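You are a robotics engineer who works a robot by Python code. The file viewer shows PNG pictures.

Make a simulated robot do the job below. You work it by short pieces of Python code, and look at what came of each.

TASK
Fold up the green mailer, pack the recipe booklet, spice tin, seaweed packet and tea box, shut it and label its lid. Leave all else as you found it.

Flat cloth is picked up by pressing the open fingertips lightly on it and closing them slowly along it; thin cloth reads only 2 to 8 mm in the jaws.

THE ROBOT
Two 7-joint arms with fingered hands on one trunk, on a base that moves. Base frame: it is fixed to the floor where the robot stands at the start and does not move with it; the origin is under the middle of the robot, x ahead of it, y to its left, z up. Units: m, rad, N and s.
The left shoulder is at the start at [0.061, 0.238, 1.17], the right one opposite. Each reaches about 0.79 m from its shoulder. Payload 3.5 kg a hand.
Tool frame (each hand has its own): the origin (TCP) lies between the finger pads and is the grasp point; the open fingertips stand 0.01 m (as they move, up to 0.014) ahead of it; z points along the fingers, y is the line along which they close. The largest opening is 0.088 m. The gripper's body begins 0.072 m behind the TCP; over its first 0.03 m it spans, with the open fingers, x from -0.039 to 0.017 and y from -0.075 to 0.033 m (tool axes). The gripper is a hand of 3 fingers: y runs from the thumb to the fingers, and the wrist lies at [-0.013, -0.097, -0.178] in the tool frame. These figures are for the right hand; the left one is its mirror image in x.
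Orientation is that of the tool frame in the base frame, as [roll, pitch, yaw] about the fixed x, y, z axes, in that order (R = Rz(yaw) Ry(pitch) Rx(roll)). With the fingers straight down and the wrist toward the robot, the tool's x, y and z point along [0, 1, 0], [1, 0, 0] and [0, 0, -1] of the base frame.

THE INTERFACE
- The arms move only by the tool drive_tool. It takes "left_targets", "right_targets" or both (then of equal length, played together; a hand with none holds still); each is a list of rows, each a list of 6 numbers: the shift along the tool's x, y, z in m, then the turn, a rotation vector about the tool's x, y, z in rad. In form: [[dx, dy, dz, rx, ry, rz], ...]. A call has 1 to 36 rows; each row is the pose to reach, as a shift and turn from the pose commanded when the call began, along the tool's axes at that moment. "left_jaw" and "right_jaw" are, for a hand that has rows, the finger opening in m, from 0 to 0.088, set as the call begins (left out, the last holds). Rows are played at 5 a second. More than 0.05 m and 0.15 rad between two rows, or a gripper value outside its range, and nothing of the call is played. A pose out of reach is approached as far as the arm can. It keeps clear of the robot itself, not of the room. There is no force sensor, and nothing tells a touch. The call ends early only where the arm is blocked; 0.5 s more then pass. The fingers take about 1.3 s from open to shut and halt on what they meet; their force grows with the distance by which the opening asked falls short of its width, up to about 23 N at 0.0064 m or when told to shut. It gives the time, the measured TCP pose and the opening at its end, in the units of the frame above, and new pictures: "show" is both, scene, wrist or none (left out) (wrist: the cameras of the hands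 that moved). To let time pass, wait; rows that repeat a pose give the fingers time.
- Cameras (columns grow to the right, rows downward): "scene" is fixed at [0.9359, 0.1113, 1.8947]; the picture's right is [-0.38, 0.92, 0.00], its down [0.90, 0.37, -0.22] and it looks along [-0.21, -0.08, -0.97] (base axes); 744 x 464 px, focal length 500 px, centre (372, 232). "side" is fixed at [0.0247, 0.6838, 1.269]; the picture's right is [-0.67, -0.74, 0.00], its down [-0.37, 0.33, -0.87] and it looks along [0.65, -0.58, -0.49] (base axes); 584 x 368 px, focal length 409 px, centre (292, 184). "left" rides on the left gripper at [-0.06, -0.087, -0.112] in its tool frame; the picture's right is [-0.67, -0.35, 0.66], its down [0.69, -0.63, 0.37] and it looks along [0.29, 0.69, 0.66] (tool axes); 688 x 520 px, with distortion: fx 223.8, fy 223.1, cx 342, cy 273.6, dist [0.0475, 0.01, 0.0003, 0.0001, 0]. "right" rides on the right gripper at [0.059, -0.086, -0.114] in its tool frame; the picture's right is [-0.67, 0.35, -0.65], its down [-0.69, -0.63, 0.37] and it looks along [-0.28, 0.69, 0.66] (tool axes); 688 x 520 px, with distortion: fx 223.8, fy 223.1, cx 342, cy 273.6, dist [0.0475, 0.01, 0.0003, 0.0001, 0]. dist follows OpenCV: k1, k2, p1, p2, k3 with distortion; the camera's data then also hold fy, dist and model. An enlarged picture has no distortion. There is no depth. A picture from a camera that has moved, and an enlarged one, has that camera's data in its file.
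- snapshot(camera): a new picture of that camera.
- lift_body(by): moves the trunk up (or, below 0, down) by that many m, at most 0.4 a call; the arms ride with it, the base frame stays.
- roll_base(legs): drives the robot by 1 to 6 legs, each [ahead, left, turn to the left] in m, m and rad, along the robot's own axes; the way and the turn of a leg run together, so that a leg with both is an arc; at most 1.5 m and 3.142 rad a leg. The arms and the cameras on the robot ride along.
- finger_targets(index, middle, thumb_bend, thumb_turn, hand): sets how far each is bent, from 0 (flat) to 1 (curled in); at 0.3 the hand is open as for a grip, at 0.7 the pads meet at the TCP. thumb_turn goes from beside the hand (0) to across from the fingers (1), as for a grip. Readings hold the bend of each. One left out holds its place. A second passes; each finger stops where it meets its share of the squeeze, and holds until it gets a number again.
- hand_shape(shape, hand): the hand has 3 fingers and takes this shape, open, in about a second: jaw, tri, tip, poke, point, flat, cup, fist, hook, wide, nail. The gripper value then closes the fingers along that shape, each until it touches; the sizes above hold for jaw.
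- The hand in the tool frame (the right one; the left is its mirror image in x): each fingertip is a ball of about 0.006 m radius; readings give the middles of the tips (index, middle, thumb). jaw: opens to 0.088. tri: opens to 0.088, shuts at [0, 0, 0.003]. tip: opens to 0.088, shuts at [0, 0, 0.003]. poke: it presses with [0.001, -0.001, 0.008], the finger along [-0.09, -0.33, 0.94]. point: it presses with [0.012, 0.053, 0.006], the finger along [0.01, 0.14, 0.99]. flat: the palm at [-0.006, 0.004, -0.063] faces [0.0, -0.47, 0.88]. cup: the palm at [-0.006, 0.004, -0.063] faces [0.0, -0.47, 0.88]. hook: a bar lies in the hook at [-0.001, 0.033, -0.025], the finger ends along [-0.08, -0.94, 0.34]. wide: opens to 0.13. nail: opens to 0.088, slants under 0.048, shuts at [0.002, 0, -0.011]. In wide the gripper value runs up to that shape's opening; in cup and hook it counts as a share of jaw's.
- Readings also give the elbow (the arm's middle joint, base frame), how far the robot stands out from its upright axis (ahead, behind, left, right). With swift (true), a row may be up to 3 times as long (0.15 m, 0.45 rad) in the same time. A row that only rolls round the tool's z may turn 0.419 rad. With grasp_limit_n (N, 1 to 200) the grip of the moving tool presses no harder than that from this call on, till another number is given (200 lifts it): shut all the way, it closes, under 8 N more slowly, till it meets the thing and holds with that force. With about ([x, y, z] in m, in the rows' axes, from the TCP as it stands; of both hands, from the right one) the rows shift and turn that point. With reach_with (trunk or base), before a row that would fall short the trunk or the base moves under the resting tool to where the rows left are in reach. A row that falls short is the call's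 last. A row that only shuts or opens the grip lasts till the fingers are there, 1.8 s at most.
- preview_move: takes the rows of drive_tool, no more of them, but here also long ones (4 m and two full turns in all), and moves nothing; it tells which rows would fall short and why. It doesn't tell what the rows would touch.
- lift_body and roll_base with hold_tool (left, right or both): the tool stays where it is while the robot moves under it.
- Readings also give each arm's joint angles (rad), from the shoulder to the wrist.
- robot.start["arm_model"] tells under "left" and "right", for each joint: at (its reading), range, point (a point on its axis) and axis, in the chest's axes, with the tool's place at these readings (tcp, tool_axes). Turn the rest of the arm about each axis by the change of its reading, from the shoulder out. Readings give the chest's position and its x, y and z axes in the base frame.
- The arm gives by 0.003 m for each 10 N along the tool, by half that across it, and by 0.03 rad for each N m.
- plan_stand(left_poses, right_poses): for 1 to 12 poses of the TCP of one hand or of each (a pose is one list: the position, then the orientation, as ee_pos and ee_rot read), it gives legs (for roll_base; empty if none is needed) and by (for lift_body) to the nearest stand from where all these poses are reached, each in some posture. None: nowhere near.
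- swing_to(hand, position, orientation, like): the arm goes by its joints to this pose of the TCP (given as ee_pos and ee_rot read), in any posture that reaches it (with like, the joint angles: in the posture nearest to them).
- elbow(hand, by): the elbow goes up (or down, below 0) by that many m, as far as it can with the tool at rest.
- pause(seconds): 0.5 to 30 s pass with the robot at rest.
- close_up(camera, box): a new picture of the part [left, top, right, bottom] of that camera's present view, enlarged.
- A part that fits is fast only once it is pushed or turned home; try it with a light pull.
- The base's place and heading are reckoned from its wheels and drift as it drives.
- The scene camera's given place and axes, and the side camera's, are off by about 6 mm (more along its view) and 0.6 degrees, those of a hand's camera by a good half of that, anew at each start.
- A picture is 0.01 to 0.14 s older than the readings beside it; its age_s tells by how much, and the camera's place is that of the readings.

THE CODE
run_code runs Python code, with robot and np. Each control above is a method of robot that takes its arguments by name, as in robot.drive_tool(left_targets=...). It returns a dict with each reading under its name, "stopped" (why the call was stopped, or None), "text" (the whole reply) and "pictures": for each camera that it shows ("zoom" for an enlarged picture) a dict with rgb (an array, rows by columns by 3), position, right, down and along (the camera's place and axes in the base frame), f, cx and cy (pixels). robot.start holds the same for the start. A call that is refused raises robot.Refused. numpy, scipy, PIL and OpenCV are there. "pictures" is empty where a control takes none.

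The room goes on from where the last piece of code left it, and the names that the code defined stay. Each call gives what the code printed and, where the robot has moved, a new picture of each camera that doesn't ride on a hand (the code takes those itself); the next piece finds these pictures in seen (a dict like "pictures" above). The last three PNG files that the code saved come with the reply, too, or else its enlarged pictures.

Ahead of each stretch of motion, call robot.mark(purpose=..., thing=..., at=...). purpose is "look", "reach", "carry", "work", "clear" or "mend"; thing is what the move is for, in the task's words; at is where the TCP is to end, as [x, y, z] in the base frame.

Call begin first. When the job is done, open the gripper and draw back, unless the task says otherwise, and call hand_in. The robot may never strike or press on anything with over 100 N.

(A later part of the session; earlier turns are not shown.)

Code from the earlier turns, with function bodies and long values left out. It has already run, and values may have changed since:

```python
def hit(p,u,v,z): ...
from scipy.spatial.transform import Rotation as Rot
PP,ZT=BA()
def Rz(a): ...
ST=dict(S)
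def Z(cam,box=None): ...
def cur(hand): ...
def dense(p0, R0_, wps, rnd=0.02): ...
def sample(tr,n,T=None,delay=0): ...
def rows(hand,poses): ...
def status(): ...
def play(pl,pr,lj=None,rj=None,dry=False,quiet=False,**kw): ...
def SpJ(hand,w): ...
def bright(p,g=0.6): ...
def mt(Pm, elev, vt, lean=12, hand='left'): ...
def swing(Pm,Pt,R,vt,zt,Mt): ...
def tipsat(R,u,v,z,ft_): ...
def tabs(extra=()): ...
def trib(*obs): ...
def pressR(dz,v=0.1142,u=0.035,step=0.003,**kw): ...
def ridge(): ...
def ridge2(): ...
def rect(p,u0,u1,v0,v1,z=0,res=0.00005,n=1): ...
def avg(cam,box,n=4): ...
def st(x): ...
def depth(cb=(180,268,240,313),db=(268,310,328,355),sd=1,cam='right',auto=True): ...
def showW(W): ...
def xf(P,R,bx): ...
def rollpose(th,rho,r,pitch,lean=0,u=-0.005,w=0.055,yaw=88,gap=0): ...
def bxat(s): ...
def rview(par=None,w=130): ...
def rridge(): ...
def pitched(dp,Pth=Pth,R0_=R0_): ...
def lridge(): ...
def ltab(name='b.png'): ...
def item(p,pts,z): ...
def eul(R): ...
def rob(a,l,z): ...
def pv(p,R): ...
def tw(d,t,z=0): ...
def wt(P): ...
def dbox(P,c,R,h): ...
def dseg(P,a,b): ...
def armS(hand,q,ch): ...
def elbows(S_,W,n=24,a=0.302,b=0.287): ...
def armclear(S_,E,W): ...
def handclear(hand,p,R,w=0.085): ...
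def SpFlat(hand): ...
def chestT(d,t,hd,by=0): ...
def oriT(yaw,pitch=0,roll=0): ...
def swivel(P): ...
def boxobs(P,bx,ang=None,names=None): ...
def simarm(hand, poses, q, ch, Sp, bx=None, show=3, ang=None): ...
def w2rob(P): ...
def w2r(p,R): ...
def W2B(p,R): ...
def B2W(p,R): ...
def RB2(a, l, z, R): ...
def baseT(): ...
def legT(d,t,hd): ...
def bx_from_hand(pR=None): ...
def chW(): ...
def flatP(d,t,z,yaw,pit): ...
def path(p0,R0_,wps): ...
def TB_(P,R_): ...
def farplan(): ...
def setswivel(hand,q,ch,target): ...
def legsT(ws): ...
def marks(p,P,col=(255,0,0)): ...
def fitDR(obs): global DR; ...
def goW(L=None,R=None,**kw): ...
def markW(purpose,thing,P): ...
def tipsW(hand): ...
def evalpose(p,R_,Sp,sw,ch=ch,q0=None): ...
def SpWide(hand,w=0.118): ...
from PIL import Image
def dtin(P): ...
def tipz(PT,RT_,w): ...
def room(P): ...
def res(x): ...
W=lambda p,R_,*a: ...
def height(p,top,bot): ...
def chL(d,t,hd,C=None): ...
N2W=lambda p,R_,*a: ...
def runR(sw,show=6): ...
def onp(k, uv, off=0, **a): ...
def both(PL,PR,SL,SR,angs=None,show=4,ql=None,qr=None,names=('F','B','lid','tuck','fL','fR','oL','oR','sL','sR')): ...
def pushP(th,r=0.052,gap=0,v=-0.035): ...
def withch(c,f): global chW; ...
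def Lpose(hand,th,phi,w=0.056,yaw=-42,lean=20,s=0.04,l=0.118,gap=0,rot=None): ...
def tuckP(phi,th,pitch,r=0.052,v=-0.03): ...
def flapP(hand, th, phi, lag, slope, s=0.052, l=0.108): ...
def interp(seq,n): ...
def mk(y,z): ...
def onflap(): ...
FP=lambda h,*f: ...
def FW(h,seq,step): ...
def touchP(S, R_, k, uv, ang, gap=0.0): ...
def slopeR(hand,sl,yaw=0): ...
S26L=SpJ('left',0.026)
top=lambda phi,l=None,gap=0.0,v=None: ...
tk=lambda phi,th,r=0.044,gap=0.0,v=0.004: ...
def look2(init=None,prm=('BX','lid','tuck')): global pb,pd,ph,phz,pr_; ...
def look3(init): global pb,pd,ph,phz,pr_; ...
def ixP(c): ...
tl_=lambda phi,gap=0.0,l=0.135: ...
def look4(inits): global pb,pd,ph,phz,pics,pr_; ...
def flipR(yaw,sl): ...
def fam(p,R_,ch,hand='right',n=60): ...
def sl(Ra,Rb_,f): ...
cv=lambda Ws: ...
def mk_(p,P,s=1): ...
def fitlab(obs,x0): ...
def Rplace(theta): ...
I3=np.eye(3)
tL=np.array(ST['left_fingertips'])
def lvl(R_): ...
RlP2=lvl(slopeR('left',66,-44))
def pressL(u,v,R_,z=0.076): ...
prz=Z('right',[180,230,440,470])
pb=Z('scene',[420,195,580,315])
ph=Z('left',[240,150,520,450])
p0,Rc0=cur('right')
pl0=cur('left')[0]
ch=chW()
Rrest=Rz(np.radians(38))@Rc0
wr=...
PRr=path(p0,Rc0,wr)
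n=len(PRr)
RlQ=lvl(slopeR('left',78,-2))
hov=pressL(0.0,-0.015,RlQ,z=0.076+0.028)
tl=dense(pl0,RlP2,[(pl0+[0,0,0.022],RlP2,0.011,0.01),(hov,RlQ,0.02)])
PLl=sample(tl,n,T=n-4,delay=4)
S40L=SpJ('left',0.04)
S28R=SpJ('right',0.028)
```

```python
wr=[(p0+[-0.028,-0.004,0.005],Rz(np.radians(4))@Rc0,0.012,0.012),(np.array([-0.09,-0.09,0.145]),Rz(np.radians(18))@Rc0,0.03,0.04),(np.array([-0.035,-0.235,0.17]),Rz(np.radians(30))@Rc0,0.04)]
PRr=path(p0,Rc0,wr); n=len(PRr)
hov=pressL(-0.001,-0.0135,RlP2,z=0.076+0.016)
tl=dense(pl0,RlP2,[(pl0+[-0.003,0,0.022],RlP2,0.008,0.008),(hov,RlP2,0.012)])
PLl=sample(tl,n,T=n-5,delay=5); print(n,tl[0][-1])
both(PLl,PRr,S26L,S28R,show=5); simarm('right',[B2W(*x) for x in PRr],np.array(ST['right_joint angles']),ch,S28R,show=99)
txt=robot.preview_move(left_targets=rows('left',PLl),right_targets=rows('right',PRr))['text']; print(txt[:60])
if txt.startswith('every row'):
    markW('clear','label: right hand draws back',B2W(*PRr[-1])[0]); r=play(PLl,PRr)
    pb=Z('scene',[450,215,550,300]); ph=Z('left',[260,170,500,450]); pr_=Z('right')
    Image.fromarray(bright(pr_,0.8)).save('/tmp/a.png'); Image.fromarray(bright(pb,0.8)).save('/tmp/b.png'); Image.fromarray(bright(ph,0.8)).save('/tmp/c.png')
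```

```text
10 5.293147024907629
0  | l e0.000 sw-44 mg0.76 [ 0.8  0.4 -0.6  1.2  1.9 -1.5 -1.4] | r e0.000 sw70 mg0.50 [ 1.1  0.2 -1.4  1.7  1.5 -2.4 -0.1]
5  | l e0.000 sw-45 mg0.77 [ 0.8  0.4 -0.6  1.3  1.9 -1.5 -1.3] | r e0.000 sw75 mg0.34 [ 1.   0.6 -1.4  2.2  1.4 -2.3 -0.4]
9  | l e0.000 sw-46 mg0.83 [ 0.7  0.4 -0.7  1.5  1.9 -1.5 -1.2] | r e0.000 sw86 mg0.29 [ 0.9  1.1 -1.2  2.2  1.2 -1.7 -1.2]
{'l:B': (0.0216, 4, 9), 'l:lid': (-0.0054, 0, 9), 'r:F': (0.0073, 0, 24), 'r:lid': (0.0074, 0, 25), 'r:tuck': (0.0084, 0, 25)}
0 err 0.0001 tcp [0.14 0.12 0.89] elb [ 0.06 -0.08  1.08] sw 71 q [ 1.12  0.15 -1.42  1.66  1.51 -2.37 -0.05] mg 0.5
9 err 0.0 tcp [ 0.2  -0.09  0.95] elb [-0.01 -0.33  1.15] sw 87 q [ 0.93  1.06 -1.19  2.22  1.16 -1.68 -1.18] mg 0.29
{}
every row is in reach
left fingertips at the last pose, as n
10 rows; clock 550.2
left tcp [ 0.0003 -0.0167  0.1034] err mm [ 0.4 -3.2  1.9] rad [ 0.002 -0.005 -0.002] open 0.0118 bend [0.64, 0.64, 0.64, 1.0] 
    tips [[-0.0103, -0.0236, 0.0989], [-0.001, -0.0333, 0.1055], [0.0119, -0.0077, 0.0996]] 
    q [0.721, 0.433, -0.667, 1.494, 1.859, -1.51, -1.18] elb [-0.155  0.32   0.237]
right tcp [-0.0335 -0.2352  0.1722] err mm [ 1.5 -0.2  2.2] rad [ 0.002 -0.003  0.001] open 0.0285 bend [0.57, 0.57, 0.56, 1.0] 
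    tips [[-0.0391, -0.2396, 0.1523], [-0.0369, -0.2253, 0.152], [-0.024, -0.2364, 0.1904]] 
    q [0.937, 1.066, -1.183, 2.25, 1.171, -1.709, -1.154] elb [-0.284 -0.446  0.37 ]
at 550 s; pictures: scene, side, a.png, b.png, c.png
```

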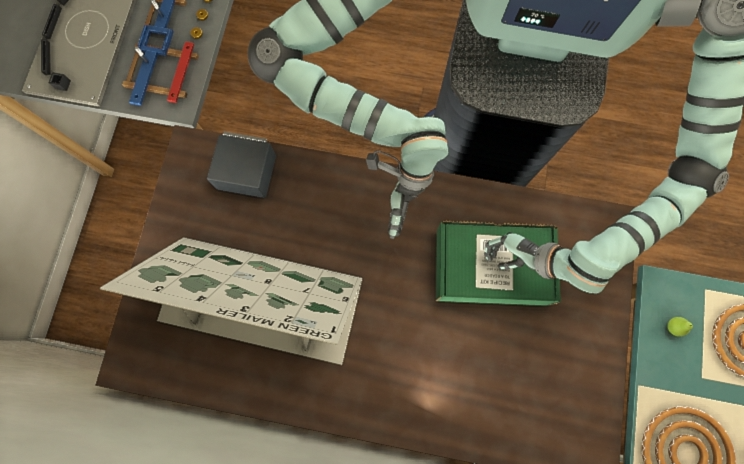

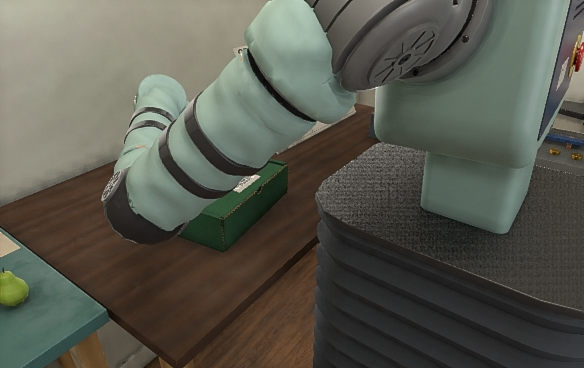

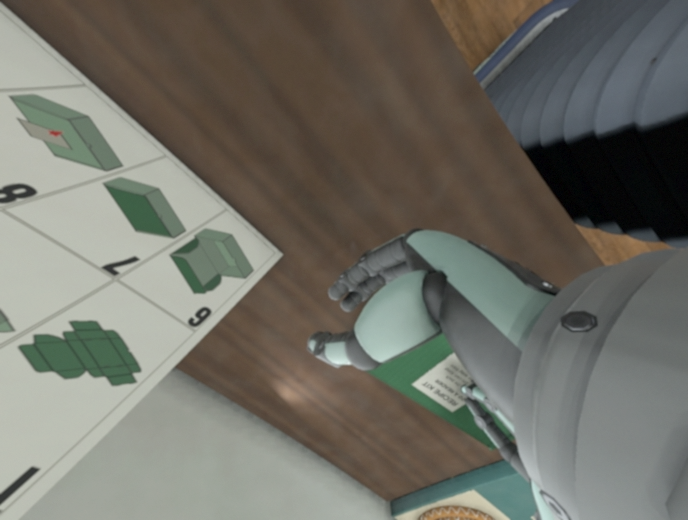

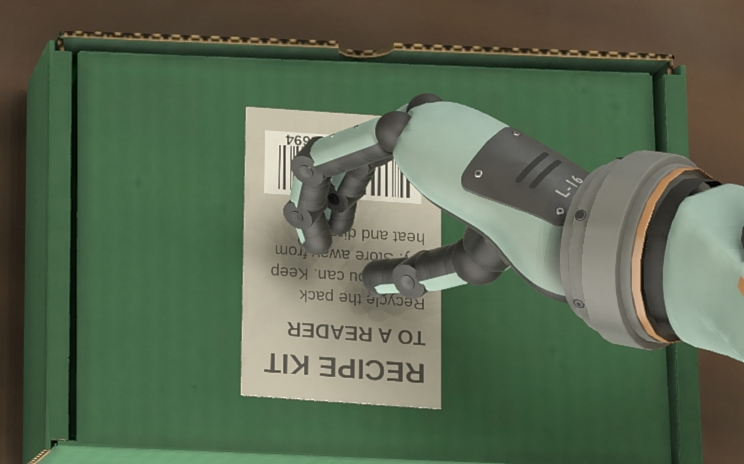

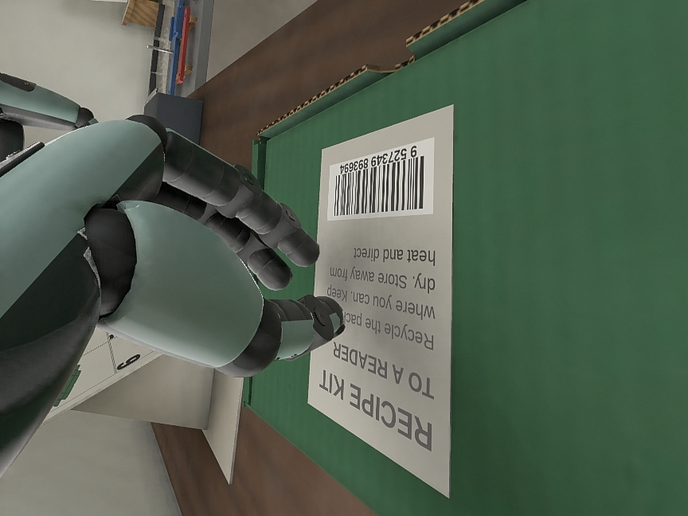

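```python
LCn={k:W2B(hit(pb,*uv,ZT+0.076),I3)[0] for k,uv in {'nR':(246,107),'fR':(241,396),'fL':(441,409)}.items()}; print({k:v.round(4) for k,v in LCn.items()})
LCen=(LCn['nR']+LCn['fL'])/2; print(LCen)
def dab(u,v,R_,z,lift=True,up=0.017):
    p=pressL(u,v,R_,z=z); hv=pressL(u,v,R_,z=0.076+0.004)
    out=[(hv,R_),(hv*0.45+p*0.55,R_),(p,R_),(p,R_),(p,R_)]
    if lift: out+=[(p+[0,0,up],R_)]
    return out
uc,vc=LCen[0]-0.001,LCen[1]+0.0015
PLl=dab(uc,vc,RlP2,0.069)+[(pressL(uc-0.019,vc,RlP2,z=0.087),RlP2)]+dab(uc-0.038,vc,RlP2,0.067,lift=False)
markW('work','label: press it on along the middle',B2W(*PLl[-1])[0])
r=play(PLl,None)
pb=Z('scene',[450,215,550,300]); ph=Z('left',[260,170,500,450]); pd=Z('side',[170,140,310,270])
Image.fromarray(bright(pd,0.6)).save('/tmp/a.png'); Image.fromarray(bright(pb,0.8)).save('/tmp/b.png'); Image.fromarray(bright(ph,0.8)).save('/tmp/c.png')
```

```text
{'nR': array([-0.0587, -0.05  ,  0.076 ]), 'fR': array([ 0.0548, -0.0524,  0.076 ]), 'fL': array([0.0565, 0.0238, 0.076 ])}
[-0.0011 -0.0131  0.076 ]
12 rows; clock 552.8
left tcp [-0.0392 -0.0133  0.0825] err mm [-0.  -1.7  6. ] rad [-0.002 -0.007 -0.001] open 0.0144 bend [0.65, 0.64, 0.63, 1.0] 
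    tips [[-0.0504, -0.0194, 0.079], [-0.0406, -0.0299, 0.0847], [-0.0282, -0.0055, 0.0809]] 
    q [0.609, 0.438, -0.686, 1.616, 1.77, -1.47, -1.154] elb [-0.182  0.331  0.218]
right tcp [-0.0345 -0.2343  0.1735] err mm [0.5 0.7 3.5] rad [ 0.002 -0.    -0.003] open 0.0285 bend [0.57, 0.57, 0.56, 1.0] 
    tips [[-0.0402, -0.2388, 0.1536], [-0.038, -0.2244, 0.1533], [-0.0251, -0.2356, 0.1916]] 
    q [0.937, 1.065, -1.183, 2.243, 1.169, -1.703, -1.159] elb [-0.284 -0.446  0.37 ]
at 553 s; pictures: scene, side, a.png, b.png, c.png
```

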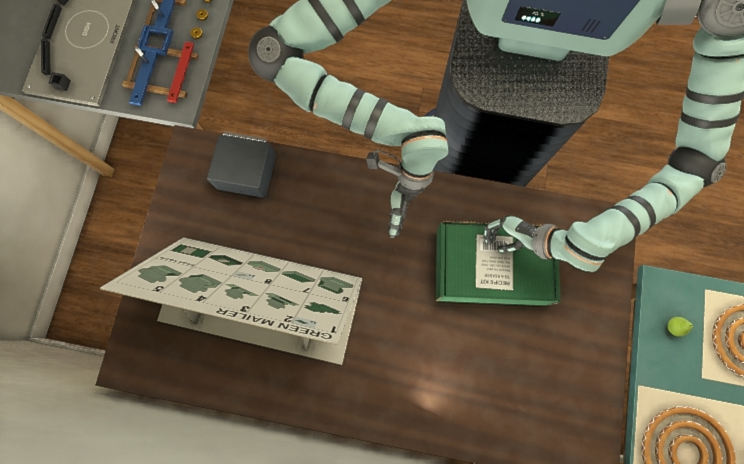

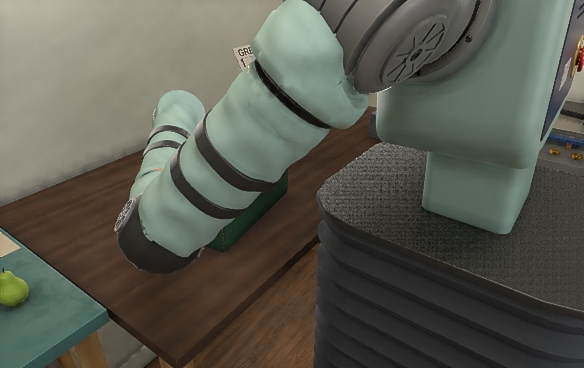

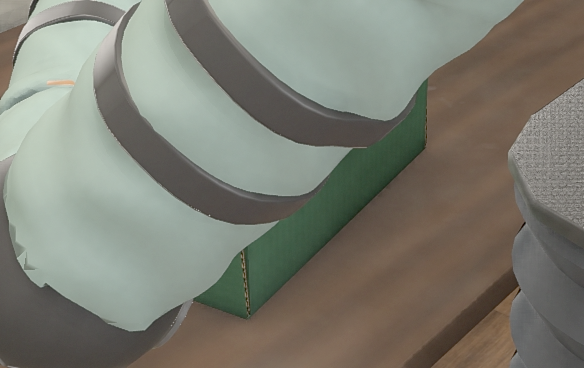

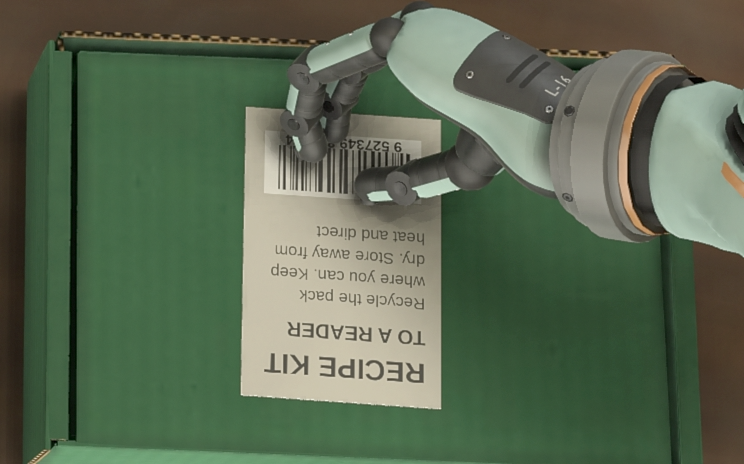

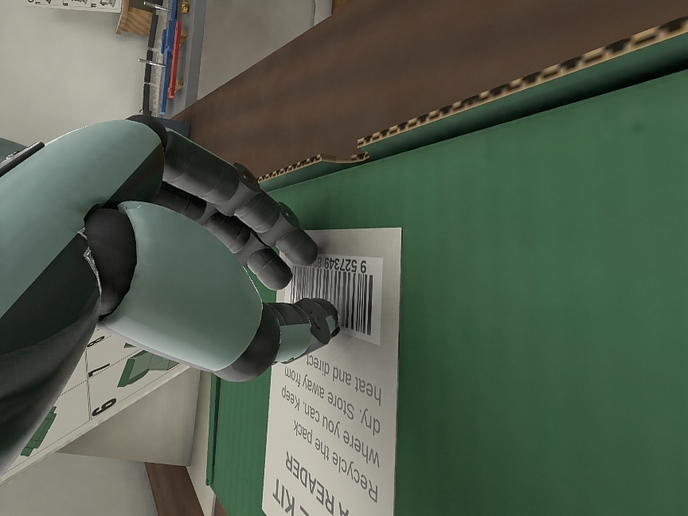

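```python
pl0=cur('left')[0]; RlQ=lvl(slopeR('left',84,0))
hv=pressL(uc-0.038-0.002,vc,RlQ,z=0.076+0.012)
P1=[(pl0+[0,0,0.009],RlP2),(pl0+[0,0,0.020],RlP2)]
P2=path(P1[-1][0],RlP2,[(hv+[0,0,0.004],RlQ,0.045)]); print(len(P2))
both(P1+P2+[(pressL(uc+0.038,vc,RlQ),RlQ)],None,S40L,S28R,show=4)
markW('work','label: press its sides on',B2W(*P2[-1])[0])
r=play(P1,None,quiet=True); r=play(P2,None,lj=0.04)
print(np.array(ST['left_fingertips']))
ph=Z('left',[240,170,520,470]); Image.fromarray(bright(ph,0.8)).save('/tmp/c.png')
```

```text
8
0  | l e0.000 sw-45 mg0.84 [ 0.6  0.4 -0.7  1.6  1.8 -1.5 -1.1] | r e0.000 sw86 mg0.28 [ 0.9  1.1 -1.2  2.2  1.2 -1.7 -1.2]
4  | l e0.000 sw-45 mg0.81 [ 0.6  0.5 -0.7  1.7  1.6 -1.4 -0.8] | r e0.000 sw86 mg0.28 [ 0.9  1.1 -1.2  2.2  1.2 -1.7 -1.2]
8  | l e0.000 sw-44 mg0.71 [ 0.6  0.4 -0.7  1.8  1.4 -1.4 -0.1] | r e0.000 sw86 mg0.28 [ 0.9  1.1 -1.2  2.2  1.2 -1.7 -1.2]
10  | l e0.000 sw-44 mg0.79 [ 0.7  0.4 -0.7  1.4  1.4 -1.3 -0.3] | r e0.000 sw86 mg0.28 [ 0.9  1.1 -1.2  2.2  1.2 -1.7 -1.2]
{'l:F': (0.0167, 0, 18), 'l:B': (0.0264, 10, 29), 'l:lid': (0.001, 0, 9), 'l:tuck': (0.0117, 0, 19)}
8 rows; clock 555.8
left tcp [-0.0413 -0.0132  0.1015] err mm [-0.9 -2.   0.3] rad [ 0.003 -0.004  0.001] open 0.0381 bend [0.52, 0.52, 0.54, 1.0] 
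    tips [[-0.0458, -0.0394, 0.0988], [-0.0309, -0.0389, 0.1001], [-0.0406, 0.0138, 0.0972]] 
    q [0.599, 0.44, -0.721, 1.824, 1.319, -1.44, -0.061] elb [-0.185  0.334  0.22 ]
right tcp [-0.0334 -0.2349  0.173 ] err mm [1.6 0.1 3. ] rad [ 0.002 -0.    -0.003] open 0.0285 bend [0.57, 0.57, 0.56, 1.0] 
    tips [[-0.039, -0.2393, 0.1531], [-0.0368, -0.225, 0.1528], [-0.0239, -0.2362, 0.1911]] 
    q [0.937, 1.066, -1.183, 2.248, 1.169, -1.707, -1.155] elb [-0.284 -0.446  0.37 ]
[[-0.0048  0.0262  0.0028]
 [ 0.0102  0.0257  0.0031]
 [ 0.0003 -0.0271  0.0039]]
at 556 s; pictures: scene, side, c.png
```

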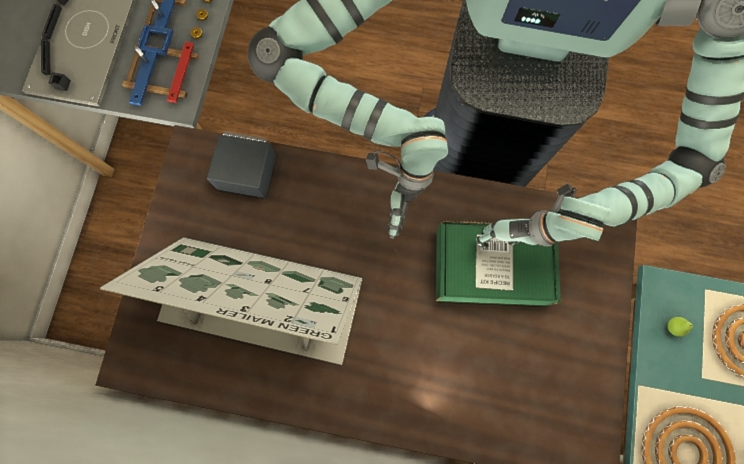

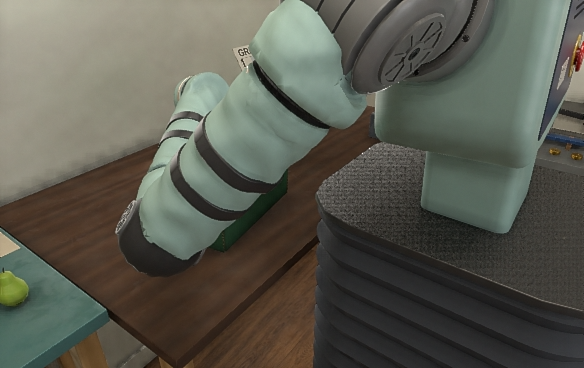

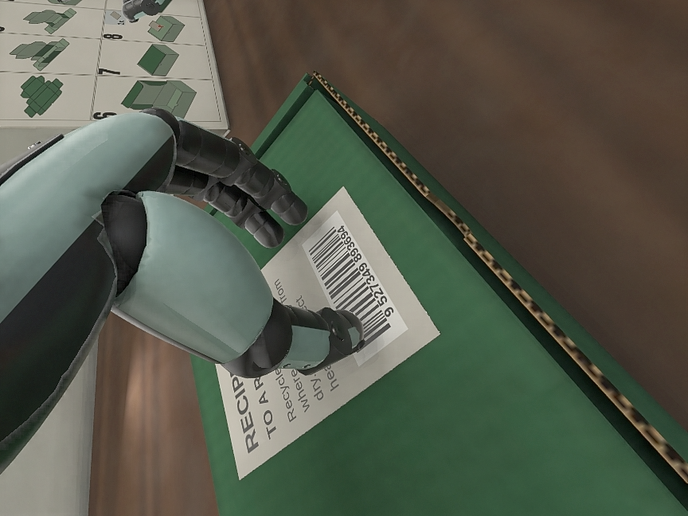

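```python
def dab2(u,z,lift=True):
    p=pressL(u,vc,RlQ,z=z); hv=pressL(u,vc,RlQ,z=0.079)
    out=[(hv,RlQ),(hv*0.45+p*0.55,RlQ),(p,RlQ),(p,RlQ),(p,RlQ)]
    if lift: out+=[(pressL(u+0.002,vc,RlQ,z=0.083),RlQ),(pressL(u+0.02,vc,RlQ,z=0.087),RlQ)]
    return out
u0=LCen[0]-0.002
PLl=dab2(u0-0.038,0.0655)+dab2(u0,0.067)+dab2(u0+0.038,0.068,lift=False)
markW('work','label: press its sides on',B2W(*PLl[-1])[0])
r=play(PLl,None)
pb=Z('scene',[450,215,550,300]); ph=Z('left',[240,170,560,470]); pr_=Z('right',[340,300,540,480])
Image.fromarray(bright(pr_,0.7)).save('/tmp/a.png'); Image.fromarray(bright(pb,0.8)).save('/tmp/b.png'); Image.fromarray(bright(ph,0.8)).save('/tmp/c.png')
```

```text
19 rows; clock 559.7
left tcp [ 0.0369 -0.015   0.0846] err mm [ 0.3 -3.9  7.4] rad [ 0.008 -0.006 -0.   ] open 0.0399 bend [0.52, 0.52, 0.5, 1.0] 
    tips [[0.0323, -0.0413, 0.0817], [0.0473, -0.0408, 0.0831], [0.0369, 0.0118, 0.0821]] 
    q [0.728, 0.382, -0.667, 1.463, 1.419, -1.351, -0.335] elb [-0.154  0.307  0.234]
right tcp [-0.0356 -0.2344  0.1728] err mm [-0.6  0.6  2.8] rad [ 0.002 -0.002 -0.   ] open 0.0285 bend [0.57, 0.57, 0.56, 1.0] 
    tips [[-0.0412, -0.2388, 0.1529], [-0.0391, -0.2244, 0.1526], [-0.0262, -0.2356, 0.191]] 
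    q [0.937, 1.065, -1.183, 2.243, 1.169, -1.705, -1.157] elb [-0.284 -0.446  0.37 ]
at 560 s; pictures: scene, side, a.png, b.png, c.png
```

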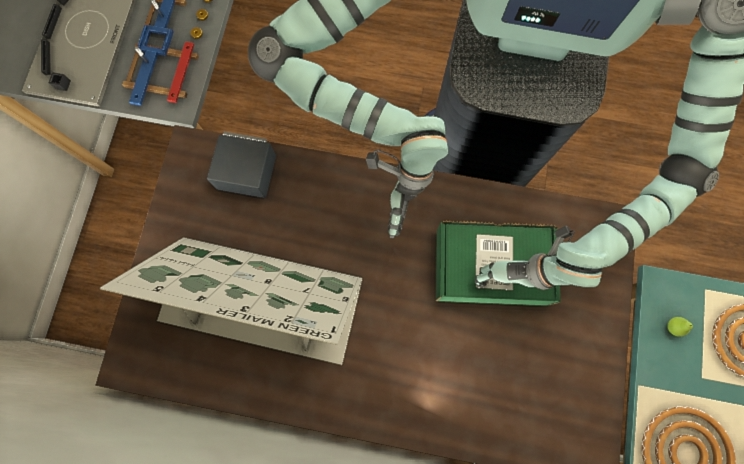

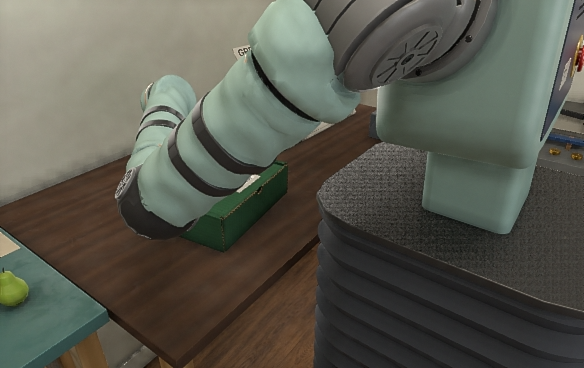

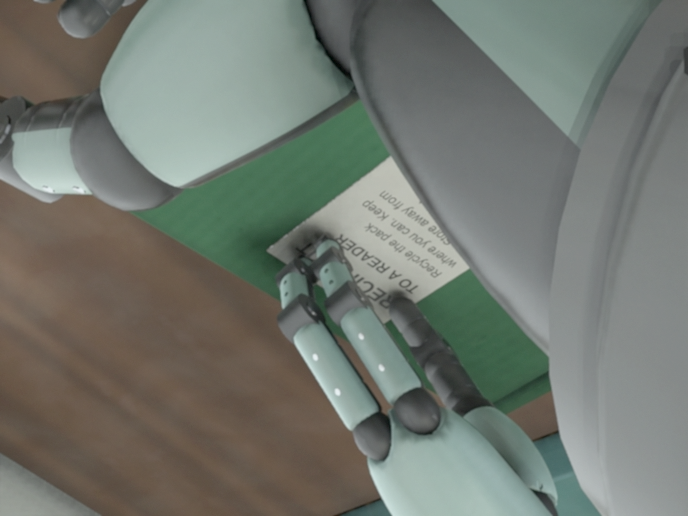

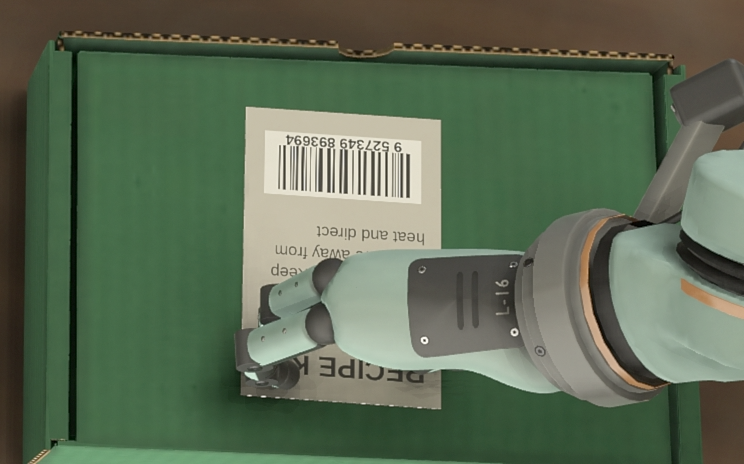

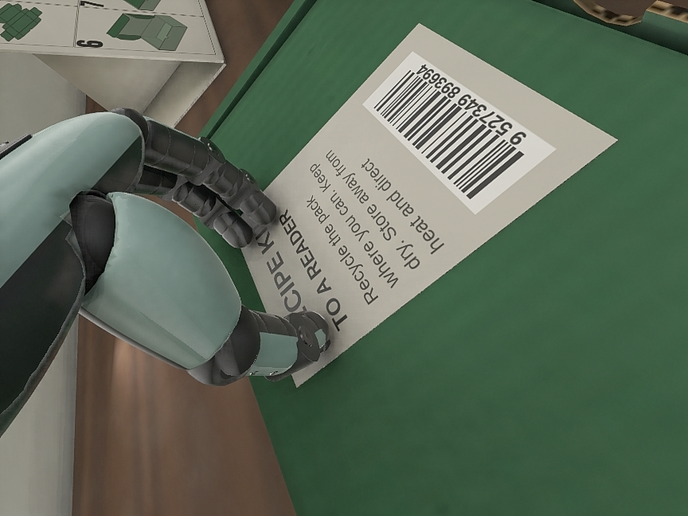

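```python
RlS=RlQ@Rot.from_euler('x',0.0).as_matrix()
PLl=[(pressL(u0+0.038-0.078*f,vc+0.001,RlS,z=0.0685-0.002*f),RlS) for f in np.linspace(0,1,9)[1:]]
markW('work','label: smooth it down and check that it holds',B2W(*PLl[-1])[0])
r=play(PLl[:3],None,quiet=True)
pb=Z('scene',[450,215,550,300]); Image.fromarray(bright(pb,0.8)).save('/tmp/b.png'); status()
```

```text
left tcp [ 0.0109 -0.0128  0.0841] err mm [ 3.5 -2.6  7.2] rad [ 0.009 -0.011 -0.004] open 0.0406 bend [0.52, 0.52, 0.53, 1.0] 
    tips [[0.0062, -0.039, 0.0812], [0.0212, -0.0386, 0.0826], [0.0155, 0.0148, 0.0812]] 
    q [0.674, 0.407, -0.693, 1.588, 1.374, -1.361, -0.258] elb [-0.163  0.318  0.227]
right tcp [-0.0351 -0.2345  0.1727] err mm [-0.1  0.5  2.7] rad [ 0.002 -0.002 -0.   ] open 0.0285 bend [0.57, 0.57, 0.56, 1.0] 
    tips [[-0.0408, -0.239, 0.1528], [-0.0386, -0.2246, 0.1525], [-0.0257, -0.2358, 0.1909]] 
    q [0.937, 1.066, -1.183, 2.246, 1.169, -1.707, -1.155] elb [-0.284 -0.446  0.37 ]
at 561 s; pictures: scene, side, b.png
```

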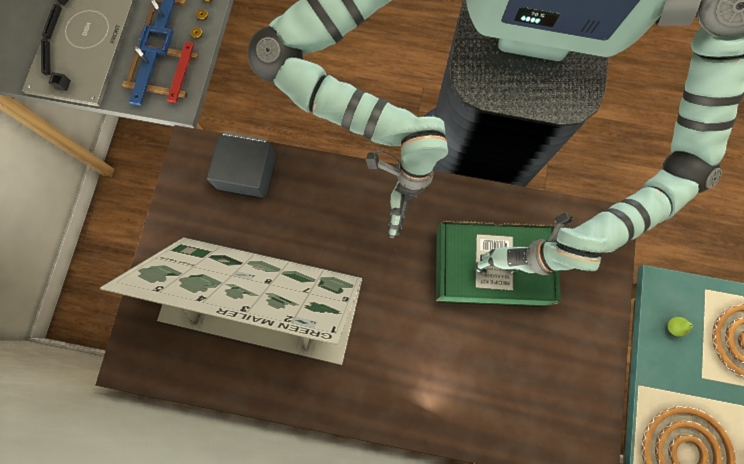

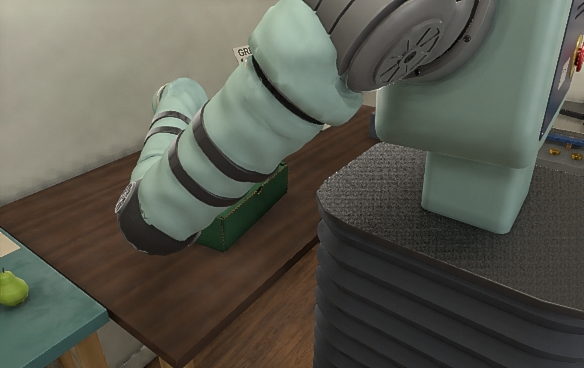

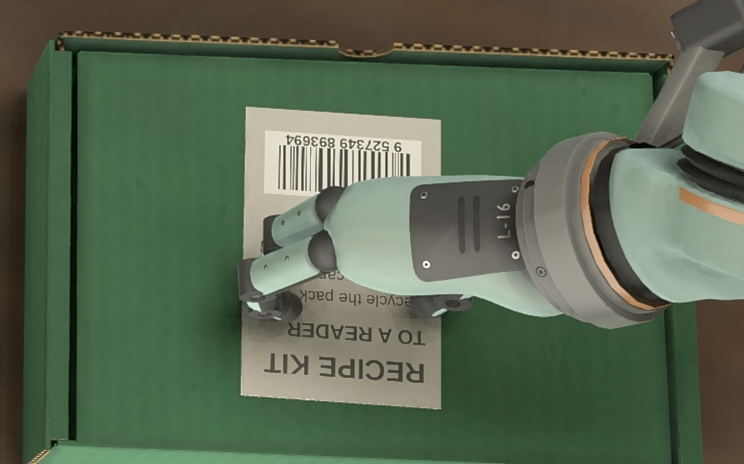

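```python
pe=PLl[-1][0]
r=play(PLl[3:]+[(pe+[0,0,0.010],RlS),(pe+[0,0.002,0.028],RlS)],None,quiet=True)
pl0=cur('left')[0]; p0,Rc0=cur('right'); ch=chW()
Lrest=np.array([-0.04,0.17,0.20]); RLr=slopeR('left',62,-8)
tl=dense(pl0,RlS,[(pl0+[0,0.03,0.05],sl(RlS,RLr,0.3),0.03,0.03),(Lrest,RLr,0.04)]); n=int(np.ceil(tl[0][-1]))
PL2=sample(tl,n); PR2=sample(dense(p0,Rc0,[(p0+[-0.01,-0.02,0.025],Rc0,0.02)]),n)
both(PL2,PR2,SpJ('left',0.088),SpJ('right',0.088),show=3); simarm('right',[B2W(*x) for x in PR2],np.array(ST['right_joint angles']),ch,SpJ('right',0.088),show=99); simarm('left',[B2W(*x) for x in PL2],np.array(ST['left_joint angles']),ch,SpJ('left',0.088),show=99)
txt=robot.preview_move(left_targets=rows('left',PL2),right_targets=rows('right',PR2))['text']; print(txt[:60])
if txt.startswith('every row'):
    markW('clear','green mailer: hands open and draw back',B2W(Lrest,RLr)[0]); r=play(PL2,PR2,lj=0.088,rj=0.088)
pb=Z('scene',[420,205,580,320]); ph=Z('left'); pd=Z('side',[140,140,310,270])
Image.fromarray(bright(pd,0.6)).save('/tmp/a.png'); Image.fromarray(bright(pb,0.7)).save('/tmp/b.png'); Image.fromarray(bright(ph,0.7)).save('/tmp/c.png')
```

```text
0  | l e0.000 sw-45 mg0.63 [ 0.6  0.5 -0.7  1.9  1.3 -1.5 -0.1] | r e0.000 sw86 mg0.27 [ 0.9  1.1 -1.2  2.2  1.2 -1.7 -1.2]
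3  | l e0.000 sw-52 mg0.33 [ 0.5  0.7 -0.6  2.2  1.4 -1.5 -0.2] | r e0.000 sw87 mg0.24 [ 0.9  1.1 -1.2  2.3  1.2 -1.7 -1.2]
6  | l e0.000 sw-61 mg0.20 [ 0.3  1.  -0.3  2.3  1.6 -1.3 -0.5] | r e0.000 sw89 mg0.21 [ 0.9  1.2 -1.1  2.3  1.2 -1.7 -1.2]
{}
0 err 0.0001 tcp [ 0.2  -0.09  0.96] elb [-0.01 -0.34  1.15] sw 86 q [ 0.93  1.07 -1.18  2.24  1.16 -1.69 -1.17] mg 0.27
6 err 0.0 tcp [ 0.2  -0.11  0.98] elb [-0.03 -0.35  1.18] sw 89 q [ 0.94  1.17 -1.15  2.3   1.22 -1.67 -1.2 ] mg 0.21
{}
0 err 0.0 tcp [0.16 0.14 0.9 ] elb [-0.03  0.47  1.01] sw -45 q [ 0.6   0.49 -0.7   1.89  1.35 -1.46 -0.05] mg 0.63
6 err 0.0 tcp [0.14 0.31 0.98] elb [-0.12  0.61  1.07] sw -62 q [ 0.27  0.99 -0.29  2.31  1.56 -1.32 -0.47] mg 0.2
{}
every row is in reach
left fingertips at the last pose, as n
7 rows; clock 564.8
left tcp [-0.0401  0.1693  0.2014] err mm [-0.1 -0.7  1.4] rad [ 0.005 -0.003  0.002] open 0.0839 bend [0.31, 0.3, 0.34, 0.98] 
    tips [[-0.0505, 0.1209, 0.1972], [-0.0362, 0.118, 0.2026], [-0.0326, 0.2191, 0.2003]] 
    q [0.264, 0.974, -0.272, 2.327, 1.562, -1.351, -0.456] elb [-0.262  0.497  0.279]
right tcp [-0.0428 -0.2539  0.198 ] err mm [2.2 1.1 3. ] rad [ 0.002 -0.002 -0.   ] open 0.0882 bend [0.3, 0.3, 0.3, 0.97] 
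    tips [[-0.0601, -0.2559, 0.1525], [-0.0559, -0.2424, 0.1503], [-0.022, -0.257, 0.2439]] 
    q [0.953, 1.173, -1.143, 2.316, 1.237, -1.684, -1.183] elb [-0.304 -0.466  0.395]
at 565 s; pictures: scene, side, a.png, b.png, c.png
```

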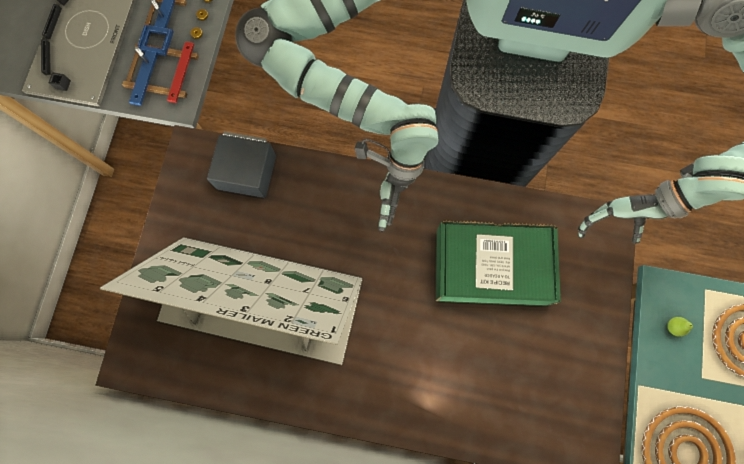

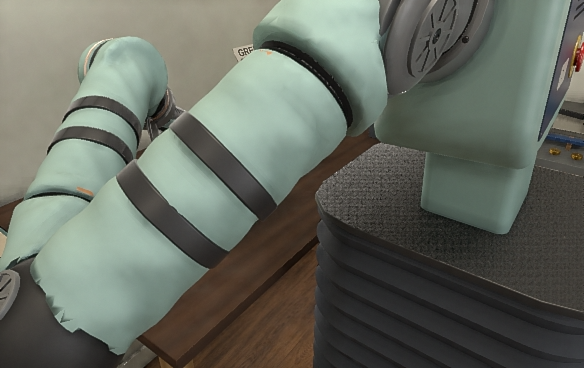

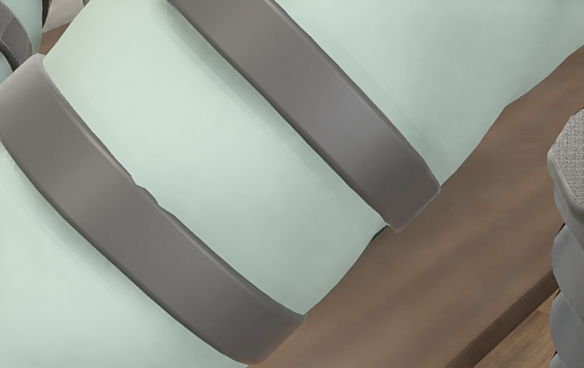

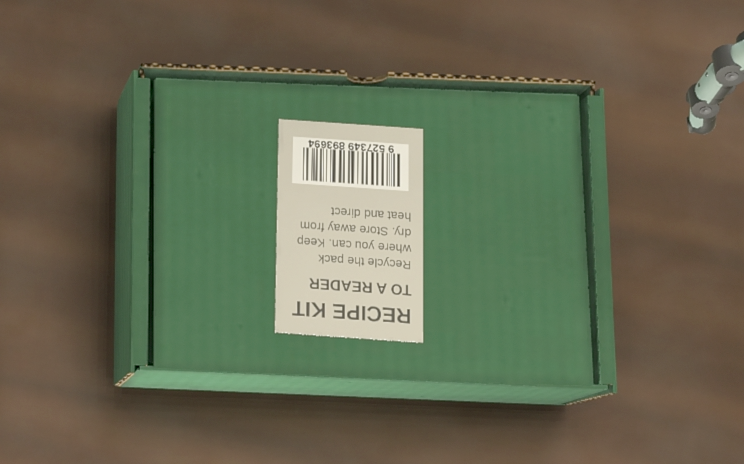

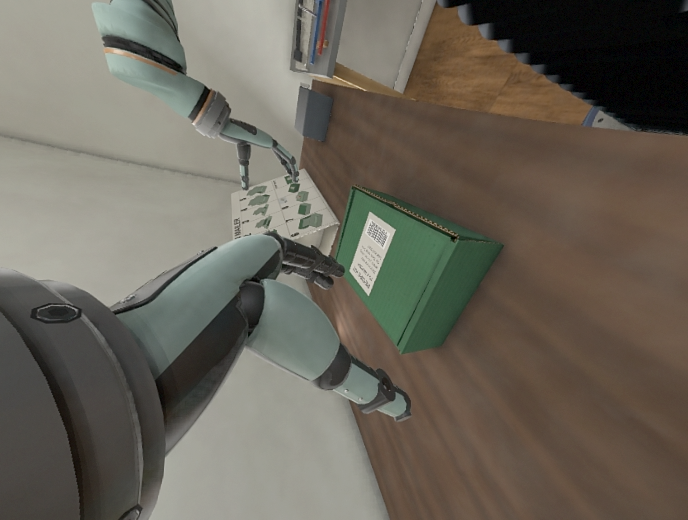

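```python
s0=robot.start['pictures']['scene']['rgb']; s1=robot.snapshot(camera='scene')['pictures']['scene']['rgb']
Image.fromarray(np.vstack([s0,s1])).save('/tmp/a.png')
z=Z('left',[320,165,520,365]); Image.fromarray(bright(z,0.65)).save('/tmp/b.png')
z2=Z('scene',[425,210,570,310])
for k,uv in {'nR':(278,119),'nL':(424,129),'fR':(275,333),'fL':(423,343),'lidFR':(155,79),'lidFL':(580,95),'lidBR':(154,367),'lidBL':(593,385)}.items(): print(k,W2B(hit(pb,*uv,ZT+0.0755),I3)[0].round(4))
```

```text
nR [-0.059  -0.0504  0.0755]
nL [-0.0568  0.0268  0.0755]
fR [ 0.0547 -0.0524  0.0755]
fL [0.0567 0.0239 0.0755]
lidFR [-0.0782 -0.1157  0.0755]
lidFL [-0.0788  0.1099  0.0755]
lidBR [ 0.0749 -0.1148  0.0755]
lidBL [0.0746 0.1107 0.0755]
at 565 s; pictures: a.png, b.png
```

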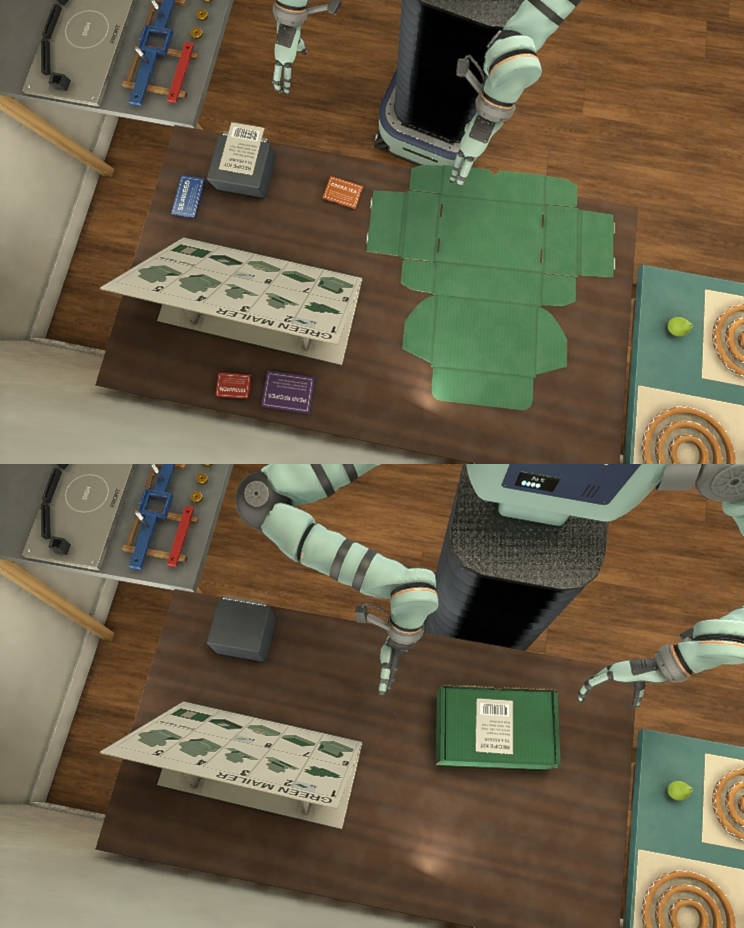

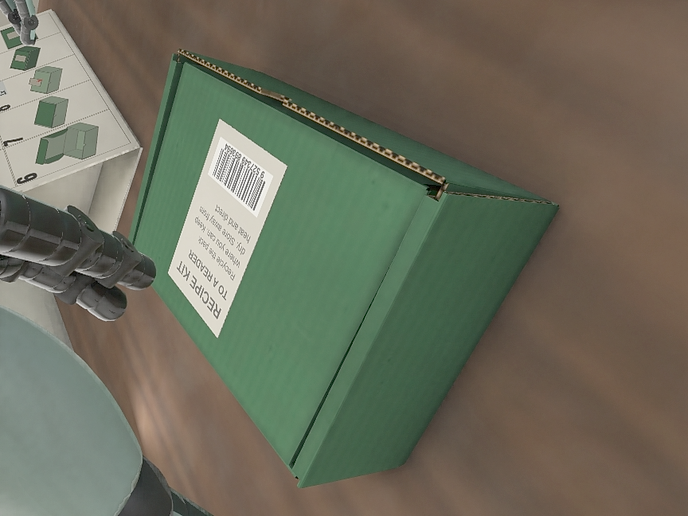

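Request:
hand_in()

```text
Handed in.
```

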